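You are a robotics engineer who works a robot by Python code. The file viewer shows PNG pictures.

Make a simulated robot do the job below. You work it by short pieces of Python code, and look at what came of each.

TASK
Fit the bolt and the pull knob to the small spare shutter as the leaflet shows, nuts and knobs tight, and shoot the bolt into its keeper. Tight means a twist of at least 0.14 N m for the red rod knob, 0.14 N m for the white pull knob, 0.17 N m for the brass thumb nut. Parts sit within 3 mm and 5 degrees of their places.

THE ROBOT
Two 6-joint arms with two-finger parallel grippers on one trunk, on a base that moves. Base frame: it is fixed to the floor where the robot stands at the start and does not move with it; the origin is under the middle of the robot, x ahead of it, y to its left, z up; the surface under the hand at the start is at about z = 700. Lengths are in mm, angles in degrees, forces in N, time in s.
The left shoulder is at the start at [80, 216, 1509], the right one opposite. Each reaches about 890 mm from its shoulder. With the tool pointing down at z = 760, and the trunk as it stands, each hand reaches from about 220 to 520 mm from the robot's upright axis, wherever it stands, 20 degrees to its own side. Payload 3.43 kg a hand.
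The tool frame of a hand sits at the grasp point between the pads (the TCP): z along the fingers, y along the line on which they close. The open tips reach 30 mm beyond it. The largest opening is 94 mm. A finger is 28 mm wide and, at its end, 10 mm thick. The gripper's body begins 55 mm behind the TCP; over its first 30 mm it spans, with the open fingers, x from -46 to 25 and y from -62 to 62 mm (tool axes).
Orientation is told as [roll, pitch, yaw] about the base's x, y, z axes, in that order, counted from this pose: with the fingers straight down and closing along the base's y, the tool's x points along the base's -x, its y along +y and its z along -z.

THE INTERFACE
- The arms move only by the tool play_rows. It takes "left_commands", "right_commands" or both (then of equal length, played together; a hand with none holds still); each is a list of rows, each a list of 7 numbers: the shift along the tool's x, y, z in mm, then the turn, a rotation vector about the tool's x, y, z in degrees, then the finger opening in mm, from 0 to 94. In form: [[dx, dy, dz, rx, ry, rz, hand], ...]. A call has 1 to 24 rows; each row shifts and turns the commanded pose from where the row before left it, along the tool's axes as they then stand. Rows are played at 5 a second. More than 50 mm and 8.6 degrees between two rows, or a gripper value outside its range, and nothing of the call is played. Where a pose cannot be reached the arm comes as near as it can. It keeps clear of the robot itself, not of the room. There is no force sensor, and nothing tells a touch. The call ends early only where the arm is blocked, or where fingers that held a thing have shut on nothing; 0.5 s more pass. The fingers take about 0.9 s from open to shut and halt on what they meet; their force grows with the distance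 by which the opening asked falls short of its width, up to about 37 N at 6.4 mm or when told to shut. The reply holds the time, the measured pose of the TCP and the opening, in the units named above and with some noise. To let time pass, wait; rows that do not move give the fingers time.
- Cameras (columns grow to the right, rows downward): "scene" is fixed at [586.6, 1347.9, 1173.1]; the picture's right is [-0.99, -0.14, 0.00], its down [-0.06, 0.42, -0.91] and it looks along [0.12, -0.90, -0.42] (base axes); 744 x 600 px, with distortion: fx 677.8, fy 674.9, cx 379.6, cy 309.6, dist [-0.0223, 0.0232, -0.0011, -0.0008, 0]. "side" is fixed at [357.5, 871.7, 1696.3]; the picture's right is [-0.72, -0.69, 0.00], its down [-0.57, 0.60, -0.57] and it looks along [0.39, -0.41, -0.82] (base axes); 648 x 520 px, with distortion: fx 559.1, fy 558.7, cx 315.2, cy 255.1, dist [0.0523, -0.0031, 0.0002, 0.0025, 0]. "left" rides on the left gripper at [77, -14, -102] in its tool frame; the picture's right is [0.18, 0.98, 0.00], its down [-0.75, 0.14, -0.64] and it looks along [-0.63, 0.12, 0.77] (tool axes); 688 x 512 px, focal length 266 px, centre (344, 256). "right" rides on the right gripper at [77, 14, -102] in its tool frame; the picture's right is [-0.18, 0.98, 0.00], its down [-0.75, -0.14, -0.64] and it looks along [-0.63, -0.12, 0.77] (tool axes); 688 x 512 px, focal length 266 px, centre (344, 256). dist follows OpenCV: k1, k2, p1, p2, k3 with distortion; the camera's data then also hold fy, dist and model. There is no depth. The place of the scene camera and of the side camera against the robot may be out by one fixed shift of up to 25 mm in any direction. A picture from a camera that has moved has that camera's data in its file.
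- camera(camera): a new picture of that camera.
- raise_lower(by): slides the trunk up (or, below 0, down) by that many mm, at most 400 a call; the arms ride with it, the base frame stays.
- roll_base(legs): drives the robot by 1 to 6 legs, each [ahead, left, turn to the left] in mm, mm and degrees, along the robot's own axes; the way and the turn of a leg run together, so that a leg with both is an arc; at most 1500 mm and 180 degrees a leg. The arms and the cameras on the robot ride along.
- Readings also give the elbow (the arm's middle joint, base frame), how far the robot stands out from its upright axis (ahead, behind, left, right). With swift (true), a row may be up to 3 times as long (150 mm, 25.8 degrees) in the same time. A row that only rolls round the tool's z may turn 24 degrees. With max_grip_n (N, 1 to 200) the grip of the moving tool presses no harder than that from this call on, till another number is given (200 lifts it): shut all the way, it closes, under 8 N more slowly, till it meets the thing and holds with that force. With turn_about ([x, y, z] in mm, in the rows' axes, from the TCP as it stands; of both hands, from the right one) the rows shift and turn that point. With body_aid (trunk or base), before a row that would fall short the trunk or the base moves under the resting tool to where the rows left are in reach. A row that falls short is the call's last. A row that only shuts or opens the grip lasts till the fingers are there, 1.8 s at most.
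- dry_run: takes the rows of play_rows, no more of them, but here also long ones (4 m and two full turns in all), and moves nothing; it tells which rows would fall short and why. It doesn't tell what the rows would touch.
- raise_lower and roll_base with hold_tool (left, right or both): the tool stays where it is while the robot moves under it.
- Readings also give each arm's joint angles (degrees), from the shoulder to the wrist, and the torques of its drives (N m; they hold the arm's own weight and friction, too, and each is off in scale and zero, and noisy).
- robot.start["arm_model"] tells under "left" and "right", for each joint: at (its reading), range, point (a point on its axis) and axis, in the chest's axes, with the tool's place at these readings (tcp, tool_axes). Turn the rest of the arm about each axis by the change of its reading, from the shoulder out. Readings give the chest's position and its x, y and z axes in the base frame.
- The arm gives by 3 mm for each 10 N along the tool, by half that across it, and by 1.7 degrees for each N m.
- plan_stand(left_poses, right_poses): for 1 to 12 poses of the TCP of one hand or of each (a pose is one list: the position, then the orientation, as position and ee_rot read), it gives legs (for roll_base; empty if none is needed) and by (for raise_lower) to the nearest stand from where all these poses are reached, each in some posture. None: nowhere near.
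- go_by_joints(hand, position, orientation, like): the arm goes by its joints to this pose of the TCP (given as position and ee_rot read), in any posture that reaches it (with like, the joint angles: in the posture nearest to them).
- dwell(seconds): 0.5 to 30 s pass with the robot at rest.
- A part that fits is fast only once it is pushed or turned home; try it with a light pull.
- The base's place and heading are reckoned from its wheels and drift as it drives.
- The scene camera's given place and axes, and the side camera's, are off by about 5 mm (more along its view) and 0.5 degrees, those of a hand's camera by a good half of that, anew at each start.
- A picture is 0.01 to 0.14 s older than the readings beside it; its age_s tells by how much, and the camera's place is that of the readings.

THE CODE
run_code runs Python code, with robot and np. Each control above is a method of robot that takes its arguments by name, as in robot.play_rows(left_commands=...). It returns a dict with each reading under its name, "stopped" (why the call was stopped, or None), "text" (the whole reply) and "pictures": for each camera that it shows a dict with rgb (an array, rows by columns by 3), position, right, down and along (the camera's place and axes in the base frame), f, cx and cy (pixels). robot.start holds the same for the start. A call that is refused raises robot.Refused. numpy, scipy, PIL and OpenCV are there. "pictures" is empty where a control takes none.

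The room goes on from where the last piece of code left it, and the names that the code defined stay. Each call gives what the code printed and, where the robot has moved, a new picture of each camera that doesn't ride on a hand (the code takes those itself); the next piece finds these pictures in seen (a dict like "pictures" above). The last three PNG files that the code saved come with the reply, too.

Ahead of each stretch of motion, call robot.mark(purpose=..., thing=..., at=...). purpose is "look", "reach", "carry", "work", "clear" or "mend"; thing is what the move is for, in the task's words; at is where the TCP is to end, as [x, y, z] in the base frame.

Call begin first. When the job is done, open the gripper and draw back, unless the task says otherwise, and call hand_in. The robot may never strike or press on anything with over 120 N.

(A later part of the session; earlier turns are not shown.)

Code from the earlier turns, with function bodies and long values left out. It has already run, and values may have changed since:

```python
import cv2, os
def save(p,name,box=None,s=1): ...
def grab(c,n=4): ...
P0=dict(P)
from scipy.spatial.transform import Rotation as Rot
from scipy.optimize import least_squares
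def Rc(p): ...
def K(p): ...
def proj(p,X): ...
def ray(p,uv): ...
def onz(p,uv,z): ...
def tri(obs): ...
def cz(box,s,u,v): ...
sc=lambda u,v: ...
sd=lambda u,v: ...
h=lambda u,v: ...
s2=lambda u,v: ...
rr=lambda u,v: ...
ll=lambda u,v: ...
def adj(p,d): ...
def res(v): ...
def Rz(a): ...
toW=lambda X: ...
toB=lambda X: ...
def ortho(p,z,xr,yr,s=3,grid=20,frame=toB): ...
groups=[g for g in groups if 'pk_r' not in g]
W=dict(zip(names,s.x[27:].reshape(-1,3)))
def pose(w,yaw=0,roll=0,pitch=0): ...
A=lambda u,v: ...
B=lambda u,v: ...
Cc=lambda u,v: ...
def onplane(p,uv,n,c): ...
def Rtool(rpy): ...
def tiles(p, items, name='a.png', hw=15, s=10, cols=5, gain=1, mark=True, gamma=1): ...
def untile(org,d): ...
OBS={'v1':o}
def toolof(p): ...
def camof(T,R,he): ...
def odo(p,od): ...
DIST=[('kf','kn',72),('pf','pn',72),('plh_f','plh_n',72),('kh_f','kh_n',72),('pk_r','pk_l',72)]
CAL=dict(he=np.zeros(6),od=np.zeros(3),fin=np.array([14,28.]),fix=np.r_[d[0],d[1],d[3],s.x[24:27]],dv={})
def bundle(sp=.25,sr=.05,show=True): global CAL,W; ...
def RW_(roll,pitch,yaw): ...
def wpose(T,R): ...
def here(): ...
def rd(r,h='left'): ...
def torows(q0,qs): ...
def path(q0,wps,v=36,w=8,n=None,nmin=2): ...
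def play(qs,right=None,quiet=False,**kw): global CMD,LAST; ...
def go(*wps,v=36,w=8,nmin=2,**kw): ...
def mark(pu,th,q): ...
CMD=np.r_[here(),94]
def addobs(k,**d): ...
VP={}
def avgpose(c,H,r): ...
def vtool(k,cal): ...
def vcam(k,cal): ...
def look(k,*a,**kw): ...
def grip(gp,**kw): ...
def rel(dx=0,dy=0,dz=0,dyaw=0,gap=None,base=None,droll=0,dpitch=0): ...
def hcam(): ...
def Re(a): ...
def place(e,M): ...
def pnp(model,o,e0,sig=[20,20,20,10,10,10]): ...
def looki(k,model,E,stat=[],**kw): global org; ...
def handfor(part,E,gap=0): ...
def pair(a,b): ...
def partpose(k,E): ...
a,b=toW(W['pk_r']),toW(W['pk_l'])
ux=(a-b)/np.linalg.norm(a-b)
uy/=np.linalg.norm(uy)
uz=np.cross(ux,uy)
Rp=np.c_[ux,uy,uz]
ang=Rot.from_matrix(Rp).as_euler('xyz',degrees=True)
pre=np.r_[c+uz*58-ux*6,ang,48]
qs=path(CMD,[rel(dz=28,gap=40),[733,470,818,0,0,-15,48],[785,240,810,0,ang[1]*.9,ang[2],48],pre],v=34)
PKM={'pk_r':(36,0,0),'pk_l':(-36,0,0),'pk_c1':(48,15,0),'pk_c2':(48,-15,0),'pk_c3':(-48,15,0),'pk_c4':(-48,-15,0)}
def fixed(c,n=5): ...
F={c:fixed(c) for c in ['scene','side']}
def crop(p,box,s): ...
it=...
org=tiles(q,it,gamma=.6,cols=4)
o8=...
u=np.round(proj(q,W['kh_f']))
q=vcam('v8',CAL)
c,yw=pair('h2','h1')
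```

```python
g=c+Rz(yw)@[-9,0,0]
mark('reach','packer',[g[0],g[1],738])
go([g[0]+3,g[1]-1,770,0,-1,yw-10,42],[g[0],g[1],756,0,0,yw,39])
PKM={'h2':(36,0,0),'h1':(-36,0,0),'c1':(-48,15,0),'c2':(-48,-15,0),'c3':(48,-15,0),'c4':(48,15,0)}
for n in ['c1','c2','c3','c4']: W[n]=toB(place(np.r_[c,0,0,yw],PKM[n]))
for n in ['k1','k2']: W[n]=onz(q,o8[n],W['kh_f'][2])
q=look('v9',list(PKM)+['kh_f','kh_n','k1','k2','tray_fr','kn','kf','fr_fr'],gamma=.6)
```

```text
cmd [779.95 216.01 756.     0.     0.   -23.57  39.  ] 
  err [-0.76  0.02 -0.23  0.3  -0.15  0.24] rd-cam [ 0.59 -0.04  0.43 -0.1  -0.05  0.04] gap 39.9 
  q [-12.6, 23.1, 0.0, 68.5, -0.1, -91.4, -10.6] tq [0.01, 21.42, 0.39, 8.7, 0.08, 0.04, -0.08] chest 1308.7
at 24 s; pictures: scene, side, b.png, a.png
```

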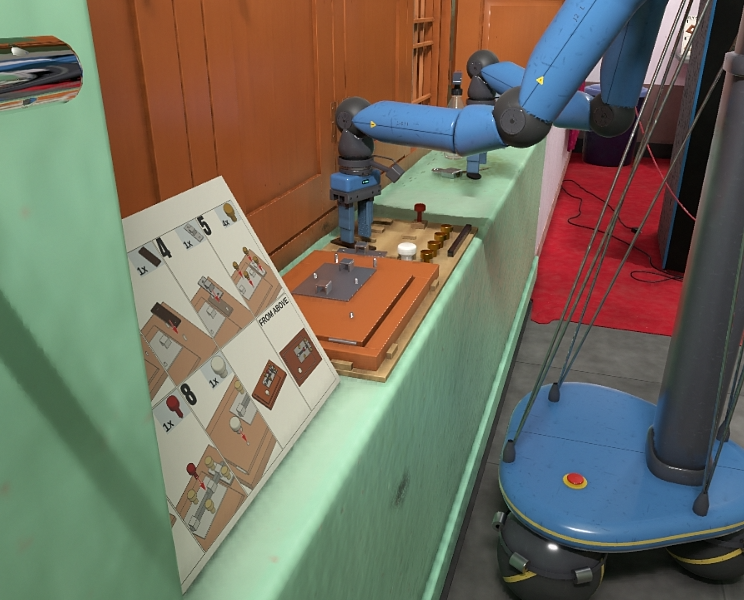

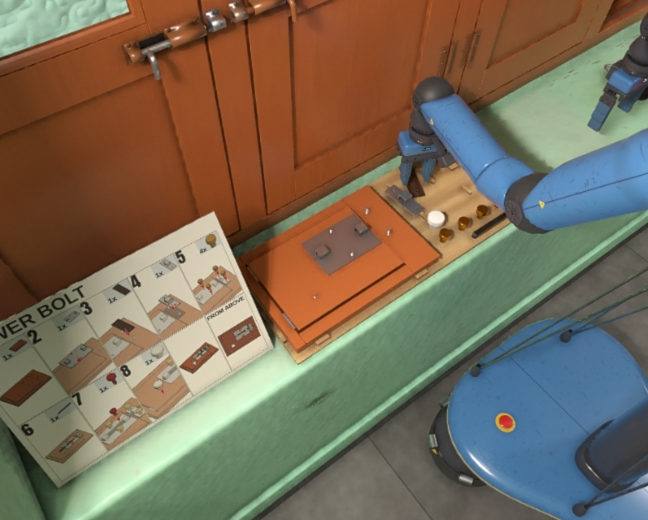

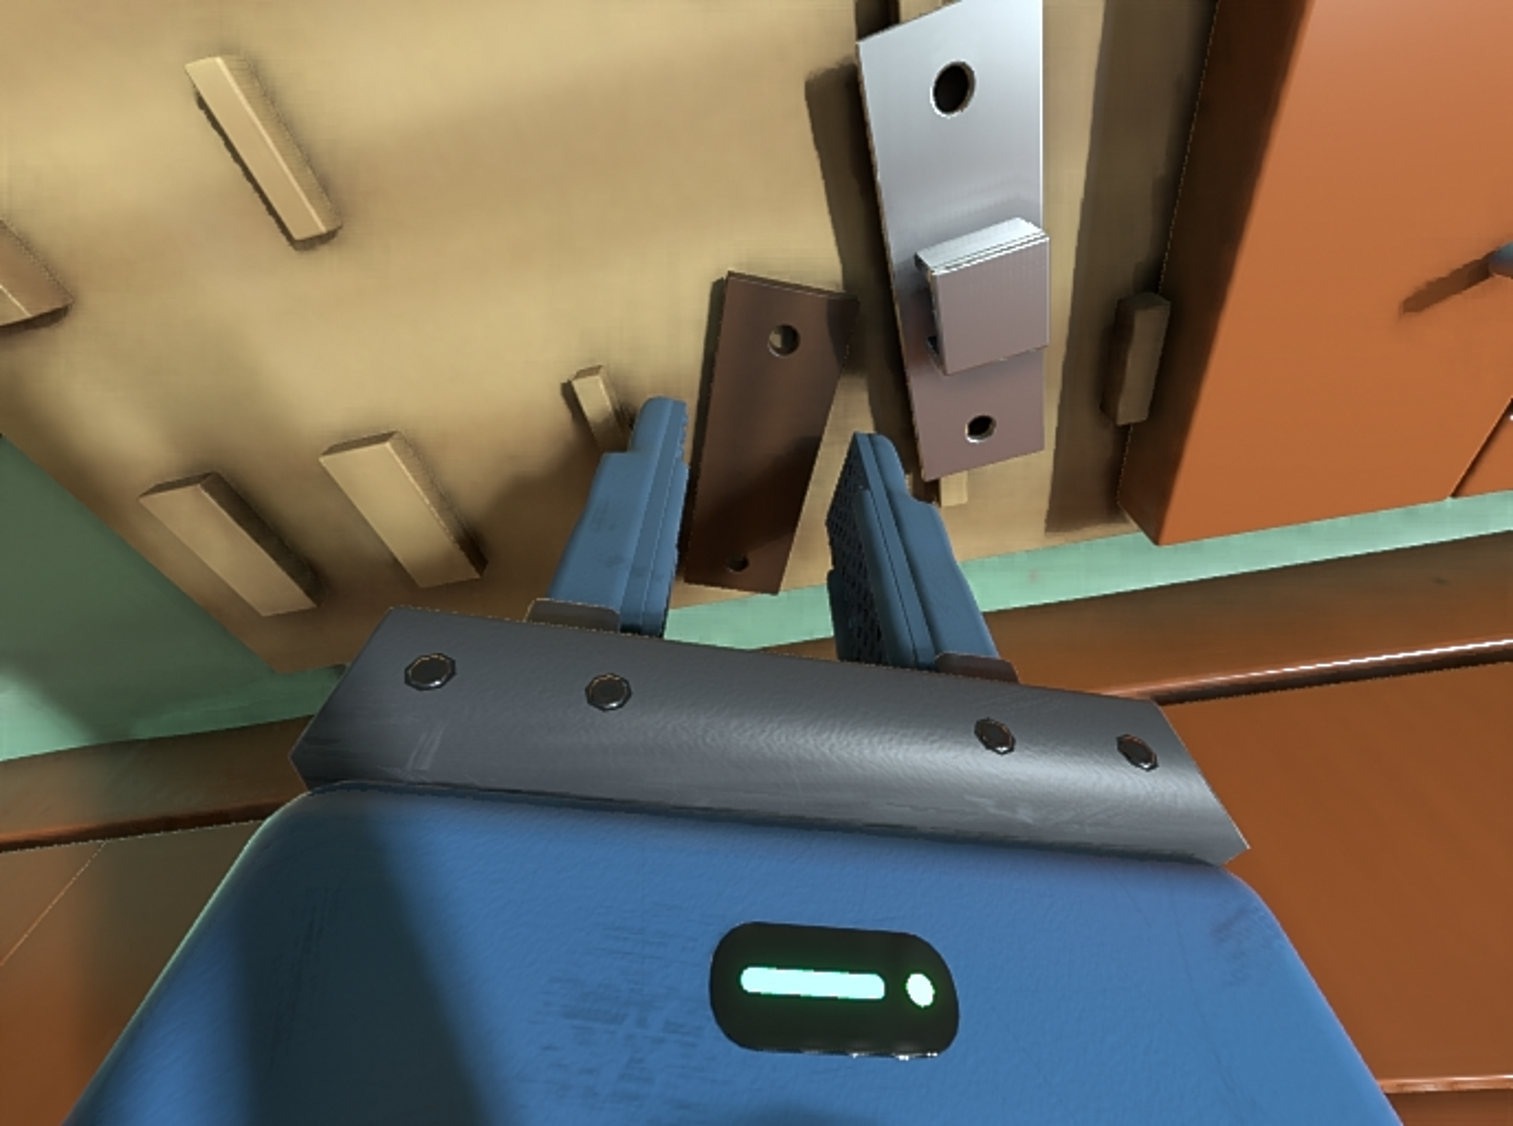

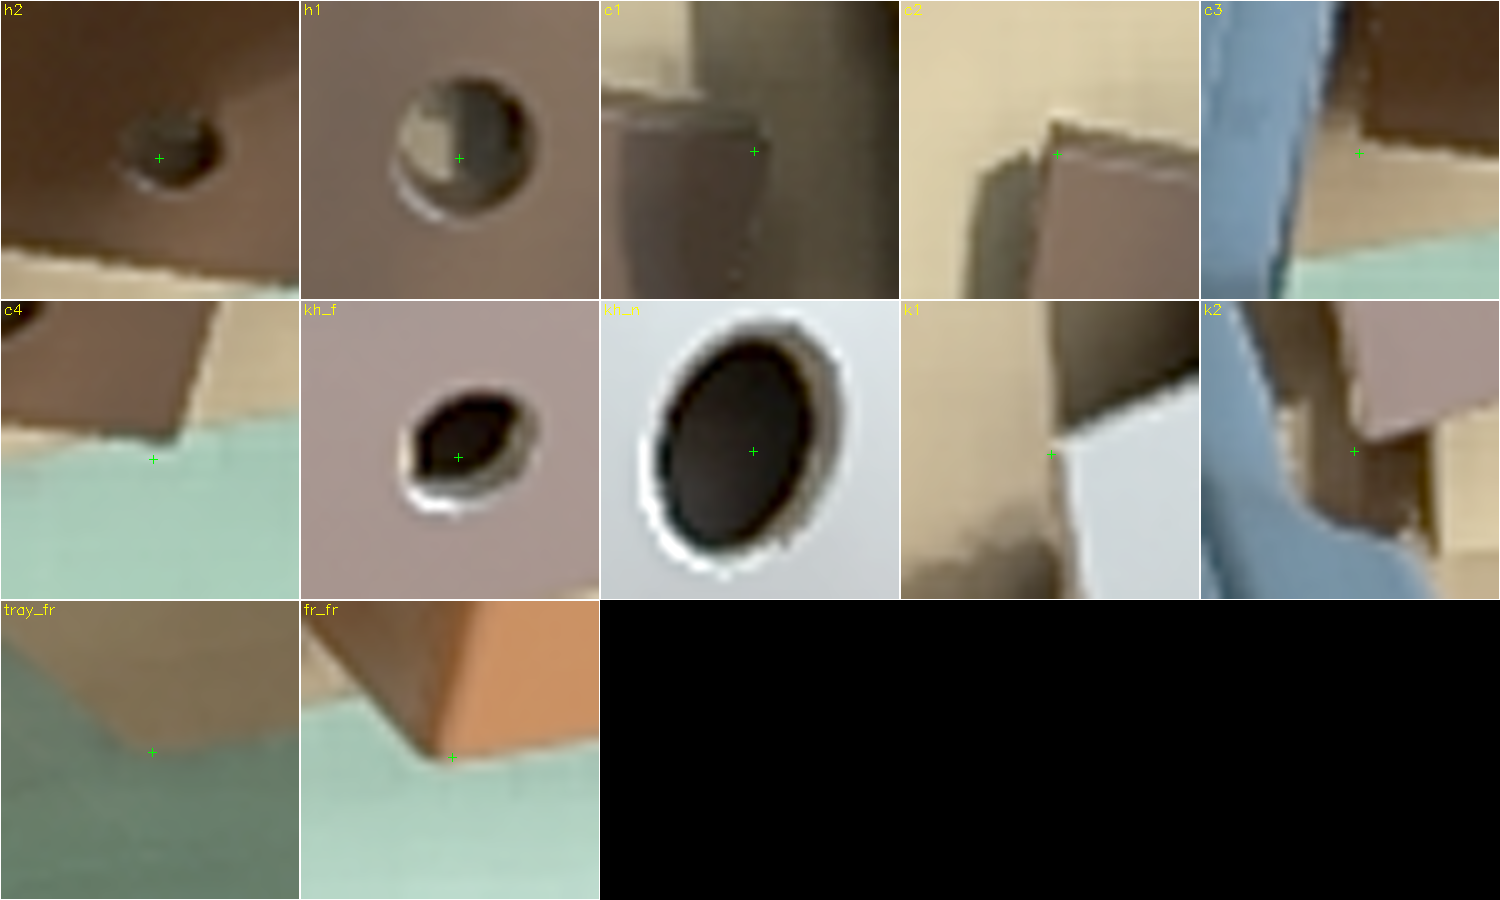

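```python
addobs('v9',h2=(170,150),h1=(464,150),c1=(772,139),c2=(1046,146),c3=(1360,136),c4=(178,447),kh_f=(469,452),kh_n=(742,447),k1=(1058,442),k2=(1363,445),tray_fr=(145,758),fr_fr=(436,763))
for n in ['c1','c2','c3','c4','k1','k2']: OBS['v8'][n]=o8[n]
groups[-1]+=['c1','c2','c3','c4']
for g_ in groups:
    if 'kh_f' in g_: g_+=['k1','k2']
bundle(sp=.6,sr=.12,show=['kn','kf','pn','pf','w','h1','h2','kh_f','kh_n','tray_fr','rodh','fr_fr','lf_nr'])
q=vcam('v9',CAL);c,yw=pair('h2','h1');print('\n',c,yw)
for n in ['c1','c2','c3','c4']: print(n,(toW(W[n])-c)@Rz(yw))
for k in VP: 
    if k in OBS: print(k,wpose(*vtool(k,CAL))-VP[k][1][:6])
save(q,'a.png',(380,0,500,235),5)
save(np.hstack([ortho(q,735,(720,785),(240,300),10,5),ortho(vcam('v8',CAL),735,(720,785),(240,300),10,5)]),'b.png')
```

```text
v1 rms 0.38 dv [-0.24 -0.24  0.18 -0.02  0.08  0.11] {'pl_fr': array([ 1.1, -0.1]), 'gr_fl': array([-1.6,  0.1])}
left rms 0.30 dv [-0.06  0.02  0.03  0.06  0.01 -0.08] {}
v2 rms 0.20 dv [-0.41 -0.   -0.09 -0.04 -0.06 -0.11] {}
v3 rms 0.22 dv [ 0.04 -1.03  0.17  0.07 -0.03 -0.  ] {}
v5 rms 0.29 dv [-0.3   0.06  0.16  0.04 -0.03 -0.  ] {}
v6 rms 0.17 dv [-0.14 -0.03 -0.73  0.07  0.03  0.12] {}
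v7 rms 0.24 dv [ 0.34  0.29 -0.01 -0.02 -0.    0.02] {}
v8 rms 0.48 dv [ 0.78  0.66  0.05  0.04  0.08 -0.28] {'rodh': array([0.1, 1.2]), 'tray_nr': array([-1.3, -1.1])}
v9 rms 0.27 dv [ 0.13  0.04  0.03  0.03 -0.   -0.01] {'c1': array([-1.1,  0.1])}
fin [-0.02  0.41] fin [-0.14  1.82] fin [ 0.39 -0.09] fin [-0.1   0.01] fin [1.1  0.41] fin [-0.06 -0.37] fin [-0.76 -0.36] fin [1.47 0.48] fin [-0.47 -0.45] fin [-0.76 -0.26] 
cost 109.22183303871606 536 he [-2.33 -0.79 -0.86  0.09  0.11  0.04] +- [0.34 0.29 1.7  0.09 0.1  0.1 ] od [ 1.95 -1.59 -0.2 ] fin [13.69 27.74]
kn [691.84 369.52 748.94]; kf [763.72 369.48 748.93]; pn [692.08 467.46 748.58]; pf [764.05 467.48 748.55]; w [656.73 587.63 745.26]; h1 [754.9  227.31 714.33]; h2 [820.91 198.8  714.32]; kh_f [786.72 272.81 719.61]; kh_n [715.05 266.66 719.58]; tray_fr [842.03   5.93 707.24]; rodh [588.93 122.53 722.01]; fr_fr [826.97 317.81 731.42]; lf_nr [616.1  393.87 737.1 ]; 
 [787.9  213.05 714.32] -23.358473350505324
c1 [-47.97  15.04   0.01]
c2 [-47.69 -15.7   -0.02]
c3 [ 47.42 -15.66  -0.01]
c4 [47.29 16.01  0.  ]
v2 [-0.8  -0.76  0.33  0.04  0.01  0.01]
v3 [-0.17 -0.76  0.92  0.23 -0.12 -0.17]
v1 [-0.28  0.    1.14  0.02  0.06  0.05]
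v5 [-0.66 -0.46  0.41  0.44 -0.16 -0.16]
v6 [-0.08  0.46 -0.68  0.22  0.    0.19]
v7 [-0.04  0.61  1.7   0.19 -0.27 -0.01]
v8 [ 0.42  0.47  0.72 -0.04  0.25 -0.34]
v9 [-0.19  0.07  0.03  0.2  -0.1   0.16]
at 24 s; pictures: a.png, b.png
```

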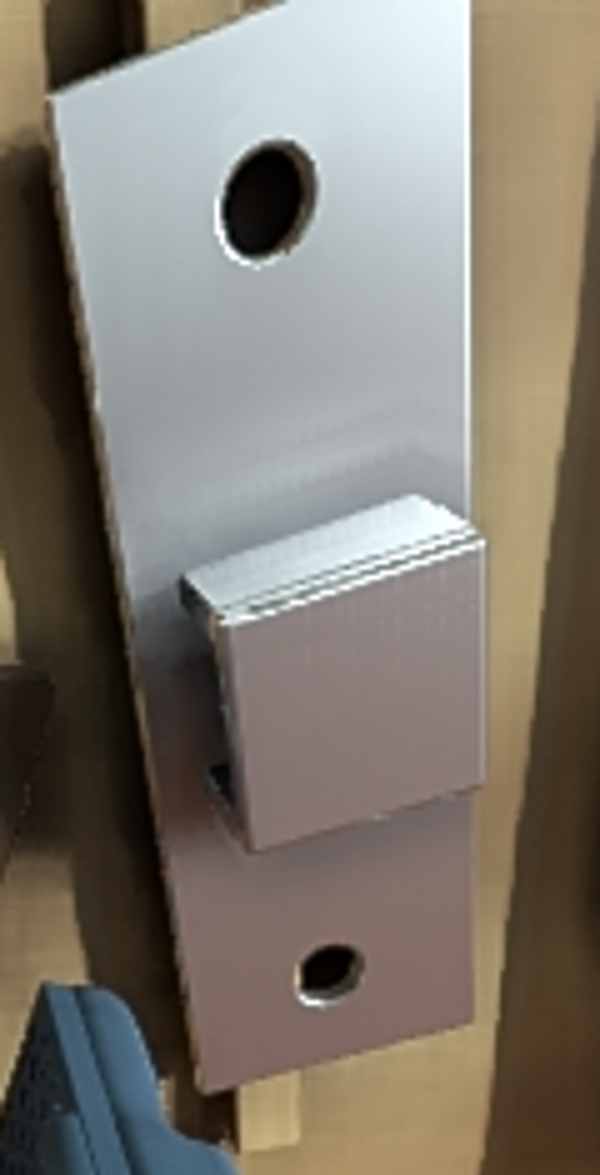

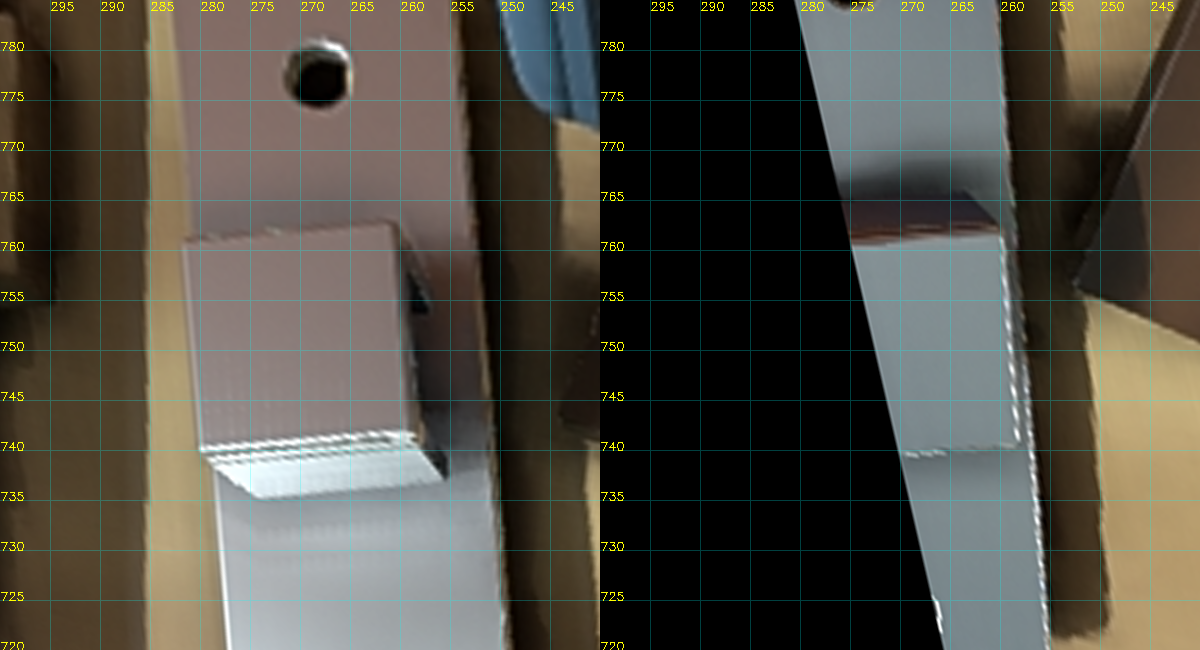

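```python
g=c+Rz(yw)@[-9,0,0]
mark('reach','packer',[g[0],g[1],738])
go([g[0],g[1],738.1,-.15,0.1,yw-.1,39],v=8)
grip(0)
E=np.array([9,0,-24,0,0,0.])
PKM={'h2':(36,0,0),'h1':(-36,0,0),'c1':(-47.7,15.7,0),'c2':(-47.7,-15.7,0),'c3':(47.5,-15.7,0),'c4':(47.5,15.7,0)}
q=looki('v10',PKM,E,['kh_f','kh_n','k2','fr_fr'],gamma=.6)
```

```text
cmd [779.64 216.62 738.1   -0.15   0.1  -23.46  39.  ] 
  err [ 1.47 -0.12  2.27 -0.    0.04  0.04] rd-cam [-0.95  0.69 -0.67  0.05  0.06  0.02] gap 39.9 
  q [-12.5, 23.9, 0.0, 64.2, 0.1, -88.3, -10.9] tq [-0.73, 21.28, 0.37, 7.78, -0.01, 0.03, -0.02] chest 1308.8
cmd [779.64 216.62 738.1   -0.15   0.1  -23.46   0.  ] 
  err [-1.13 -0.19  0.72  0.06  0.02  0.06] rd-cam [ 0.75 -0.93  0.88 -0.01 -0.02 -0.  ] gap 30.8 
  q [-12.5, 23.7, 0.0, 64.4, 0.1, -88.3, -10.8] tq [-0.61, 21.05, 0.37, 7.92, 0.05, -0.06, -0.06] chest 1308.7
at 26 s; pictures: scene, side, b.png, a.png
```

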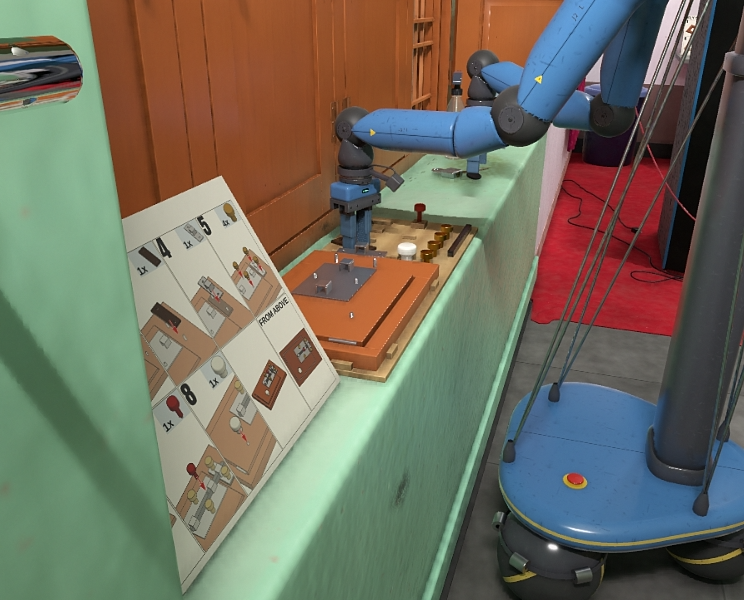

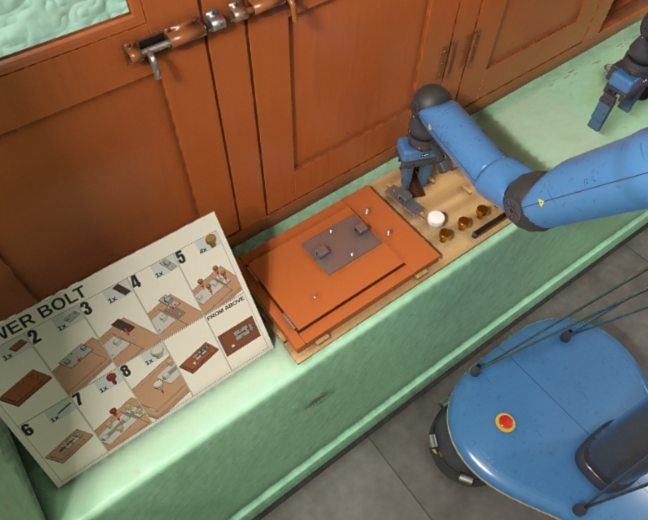

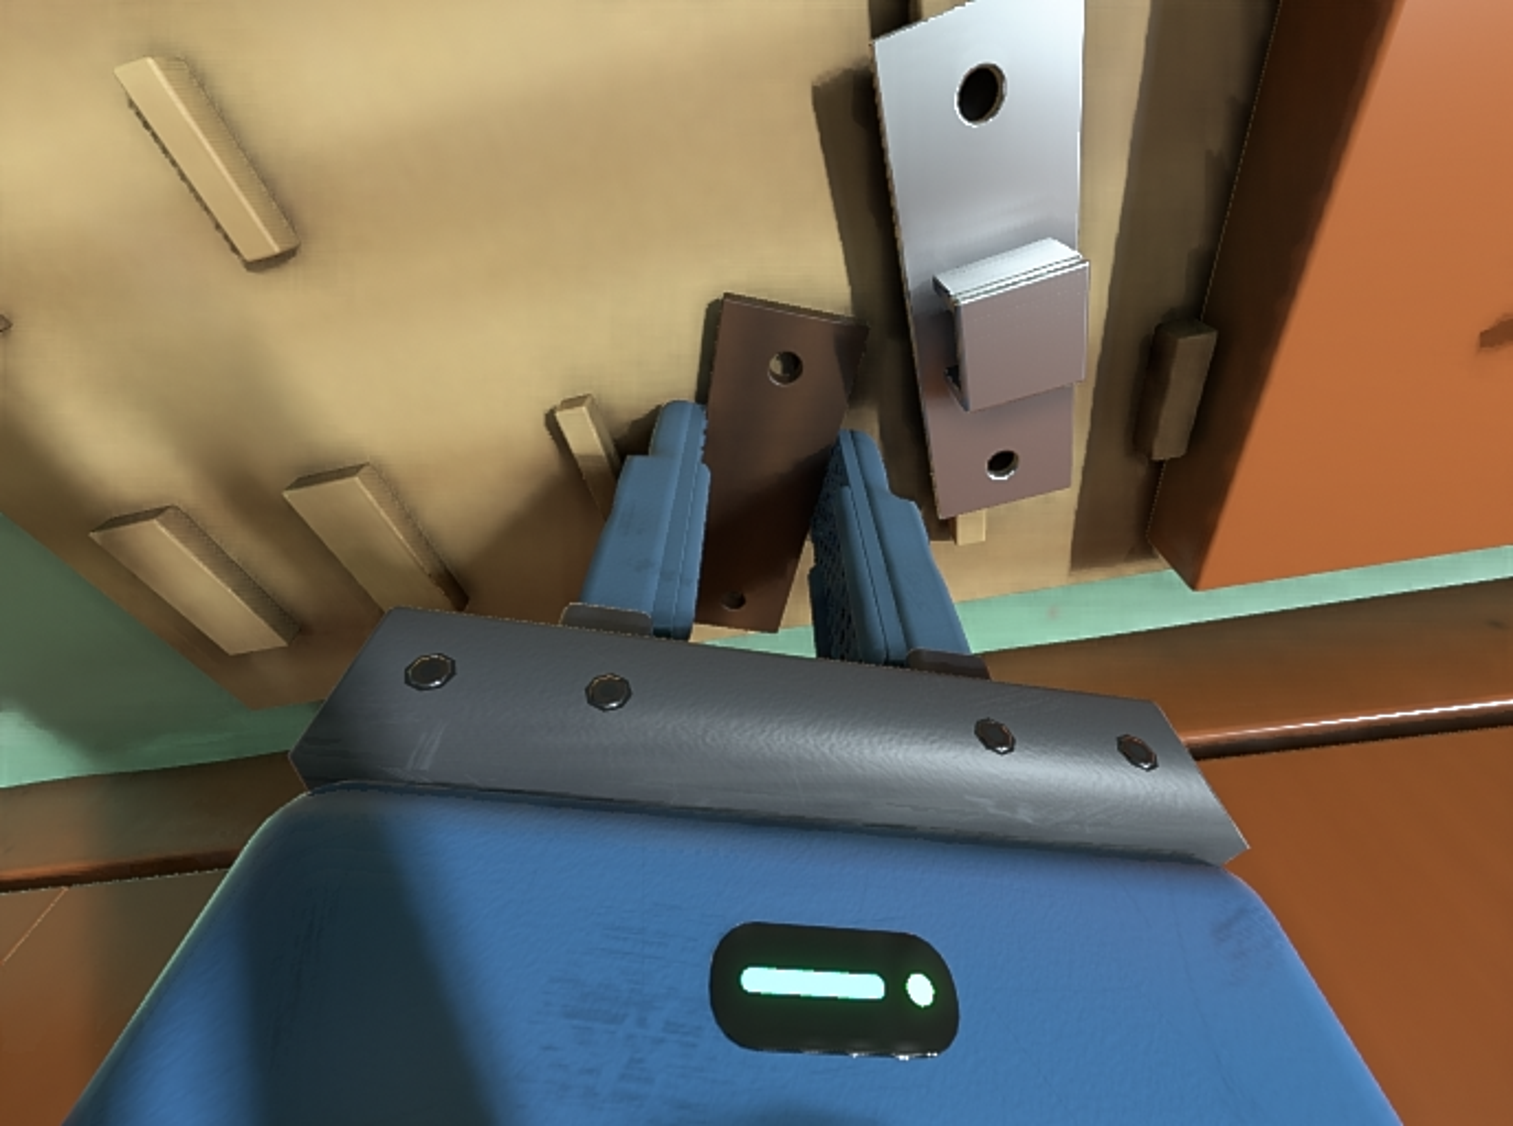

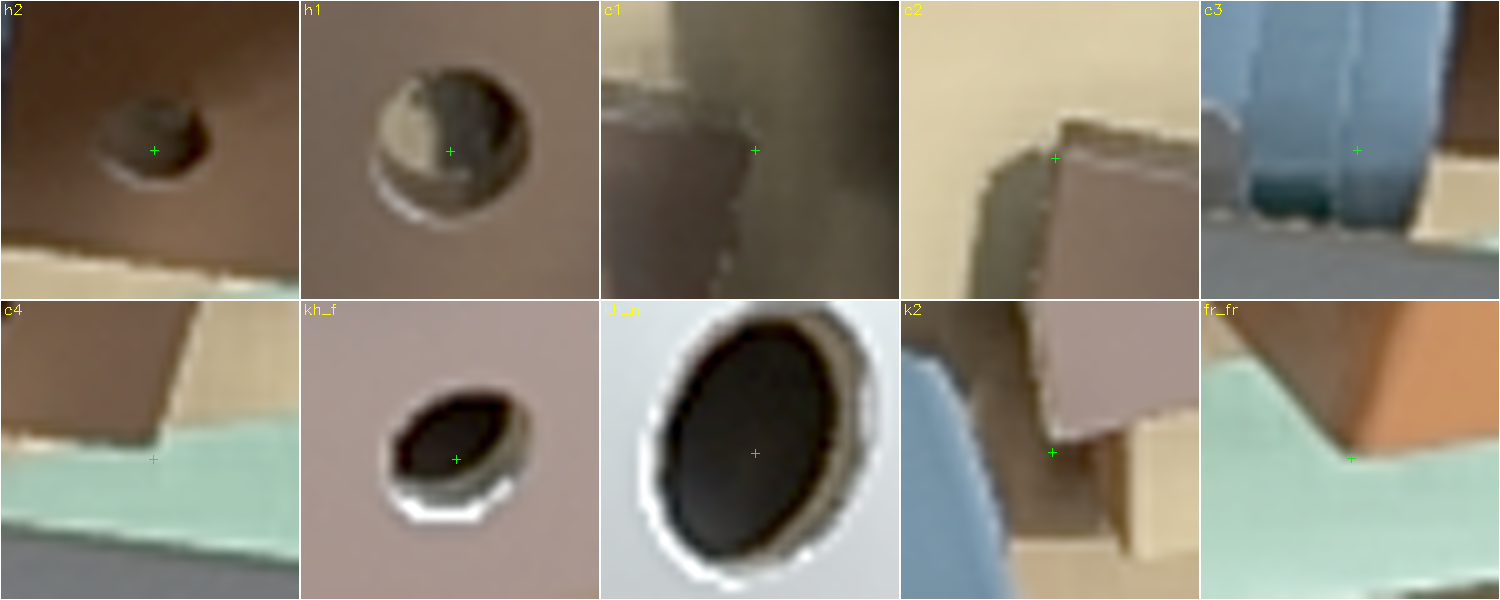

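```python
o=untile(org,dict(h2=(153,143),h1=(450,148),c1=(760,138),c2=(1057,147),c4=(159,448)))
E=pnp(PKM,o,E,sig=[5,5,5,.5,2,2]);PKV={n:PKM[n] for n in o}
addobs('v10',kh_f=(456,455),kh_n=(758,444),k2=(1053,445),fr_fr=(1348,458))
c,yw=pair('kf','kn');t=handfor([c[0],c[1],758,-.15,0,yw],E);print(t)
mark('carry','packer',rel(dz=-15,base=t))
go(rel(dz=30),rel(dx=-6,dy=18,dz=52,dyaw=4),rel(dx=3,dy=-15,dz=8,dyaw=-1,base=t),t,v=24)
q=looki('v11',PKV,E,['kn','kf','pf','pn','w','lf_nr','fr_fr','kh_f','kh_n'],gamma=.6)
```

```text
in hand [  8.34   0.   -23.75  -0.08   0.57   0.08] rms 0.27
[719.2  369.54 781.67  -0.07  -0.57  -0.12   0.  ]
cmd [719.2  369.54 781.67  -0.07  -0.57  -0.12   0.  ] 
  err [-0.21  0.4  -0.59  0.18  0.01  0.27] rd-cam [ 0.49 -0.09  0.72  0.09  0.16 -0.16] gap 30.8 
  q [6.1, 10.9, 0.0, 90.8, -0.1, -101.2, -6.0] tq [-0.09, 16.19, 0.43, 8.58, -0.06, -0.05, -0.1] chest 1308.8
at 29 s; pictures: scene, side, b.png, a.png
```

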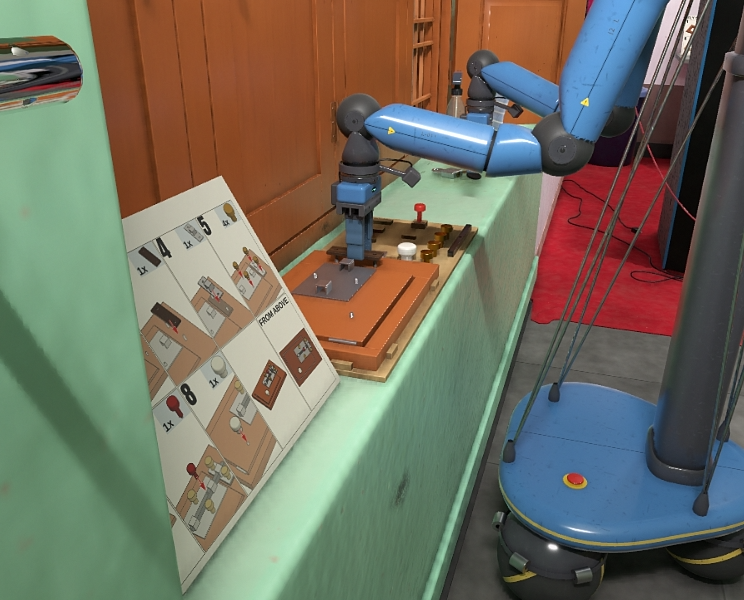

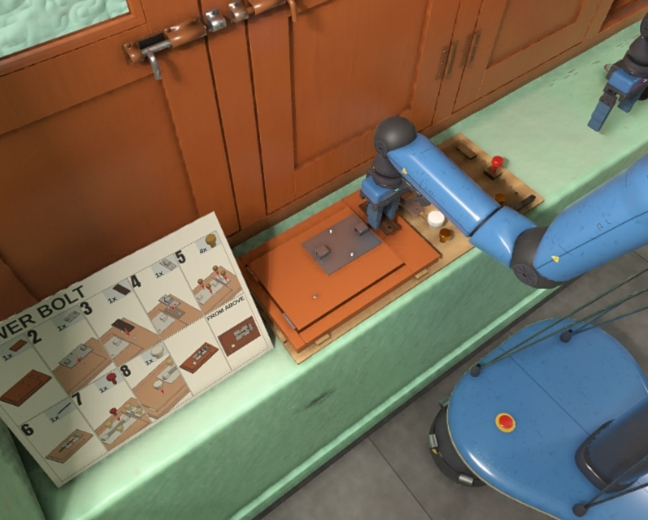

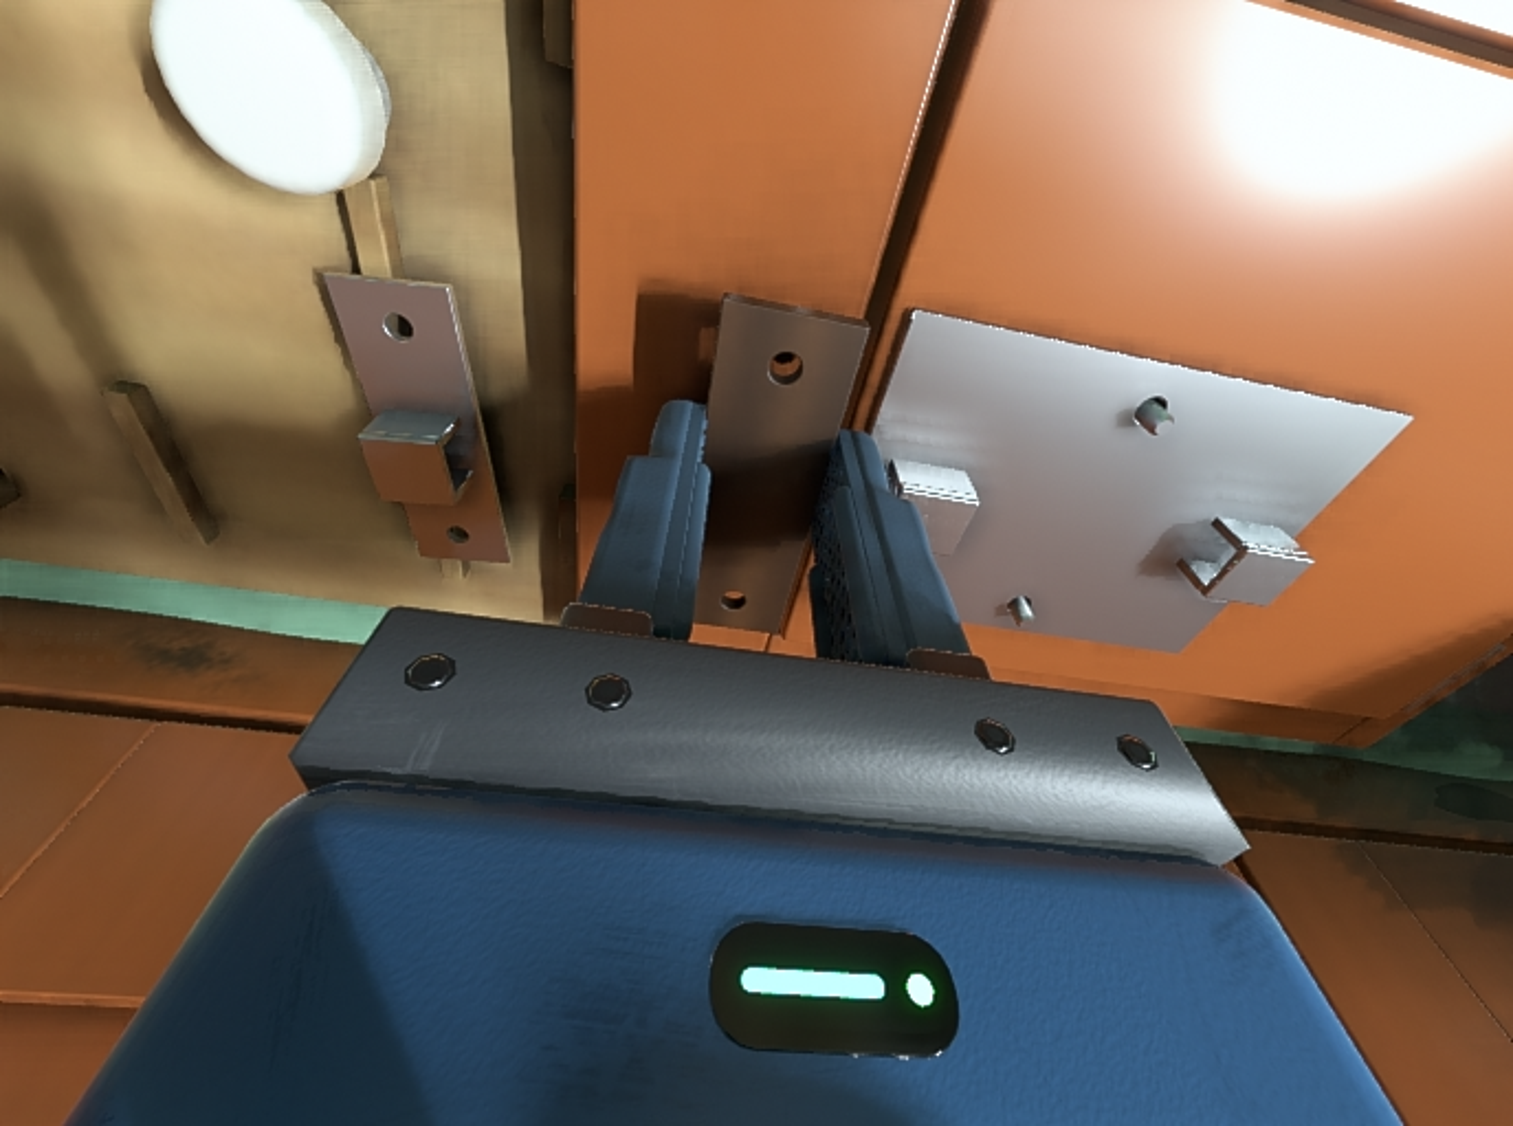

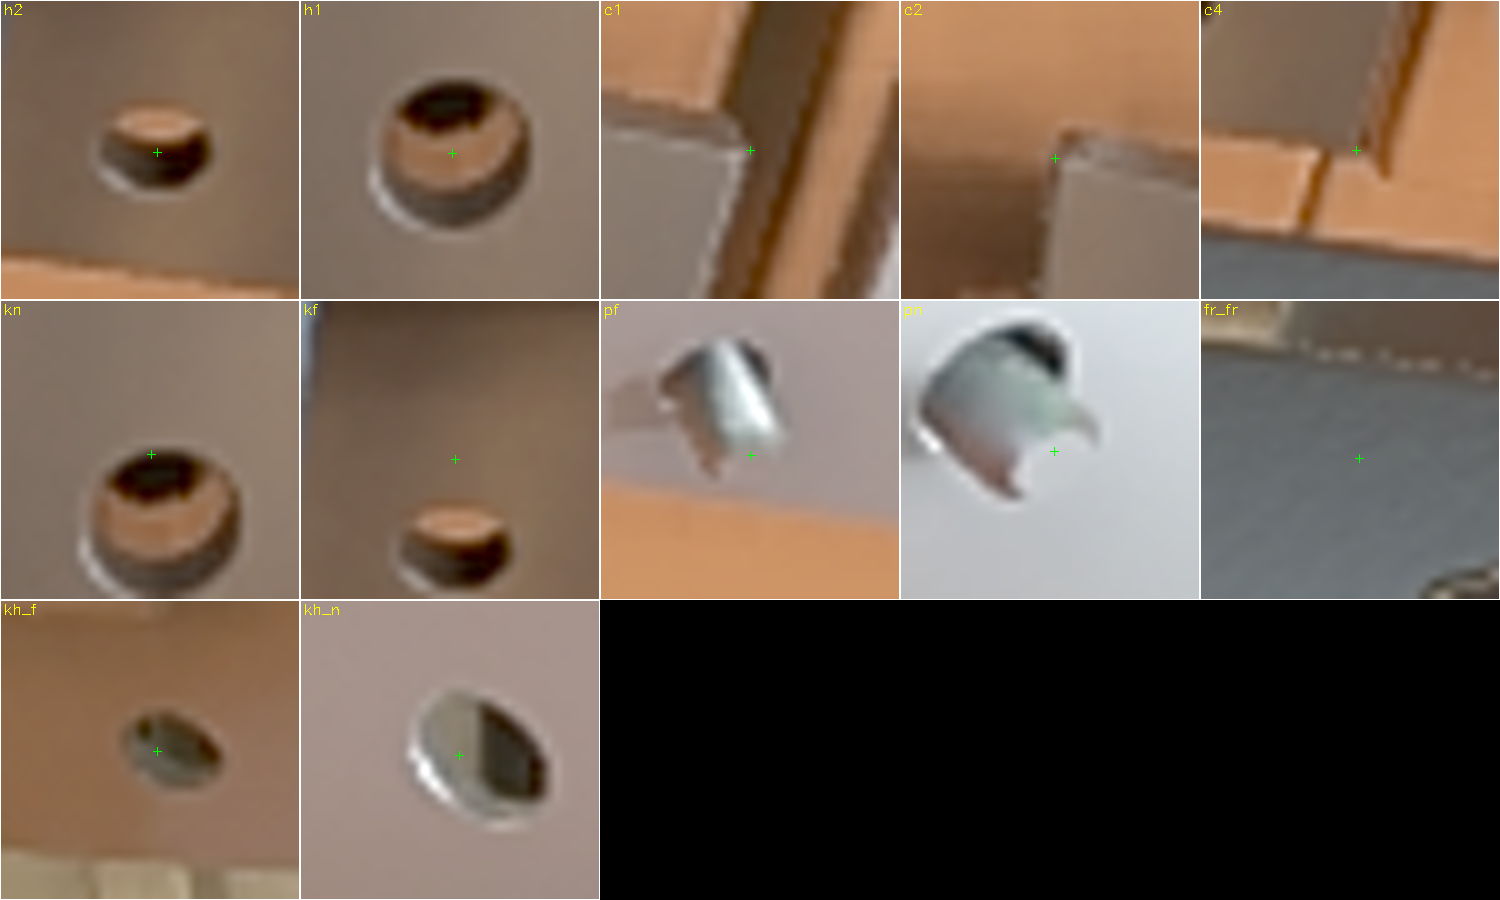

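```python
addobs('v11',kn=(152,453),pf=(753,460),pn=(1057,461))
ok=untile(org,dict(kh_f=(172,750),kh_n=(478,760)))
def locate(k,sp=.5,sr=.12):
    ns=list(OBS[k]);X=np.array([W[n] for n in ns]);U=np.array([OBS[k][n] for n in ns])
    def f(e):
        cal=dict(CAL);cal['dv']={k:e};return np.r_[(proj(vcam(k,cal),X)-U).ravel()/.4,e/([sp]*3+[sr]*3)]
    s=least_squares(f,np.zeros(6),loss='soft_l1');CAL['dv'][k]=s.x
    H=wpose(*vtool(k,CAL));print(k,'pose-cmd',H-VP[k][1][:6],'res px',(s.fun[:-6]*.4).round(1));return H
locate('v11');print(partpose('v11',E),pair('kf','kn'))
for n in ok: print(n,toW(onz(vcam('v11',CAL),ok[n],W[n][2])),toW(W[n]))
```

```text
v11 pose-cmd [ 0.    0.22 -0.37  0.09  0.06  0.2 ] res px [ 0.1  0.3 -0.1 -0.   0.  -0.5]
[727.76 369.79 757.62  -0.06   0.06   0.17] (array([727.78, 369.5 , 748.93]), np.float64(-0.031168486545530186))
kh_f [786.4  274.   719.61] [786.72 272.81 719.61]
kh_n [715.19 267.69 719.58] [715.05 266.66 719.58]
at 29 s; pictures: none, as the robot has not moved
```

```python
a=rel(dy=-.3,dz=-1.2,dyaw=-.2)
mark('carry','packer',rel(dz=-13.6,base=a))
play([a]+[rel(dz=-z,base=a) for z in (1.5,4,7,10,12.5,13.8)])
q=looki('v12',PKV,E,['kn','kf','pf','pn','kh_f','kh_n'],gamma=.6)
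```

```text
cmd [719.2  369.24 766.67  -0.07  -0.57  -0.32   0.  ] 
  err [-0.05  0.28  2.28  0.31 -0.01 -0.15] rd-cam [ 0.75 -0.91  0.45 -0.04  0.08 -0.03] gap 30.8 
  q [5.9, 10.9, 0.0, 88.4, -0.2, -98.7, -6.3] tq [-0.83, 16.21, 0.42, 7.5, 0.04, 0.09, 0.0] chest 1308.6
at 30 s; pictures: scene, side, b.png, a.png
```

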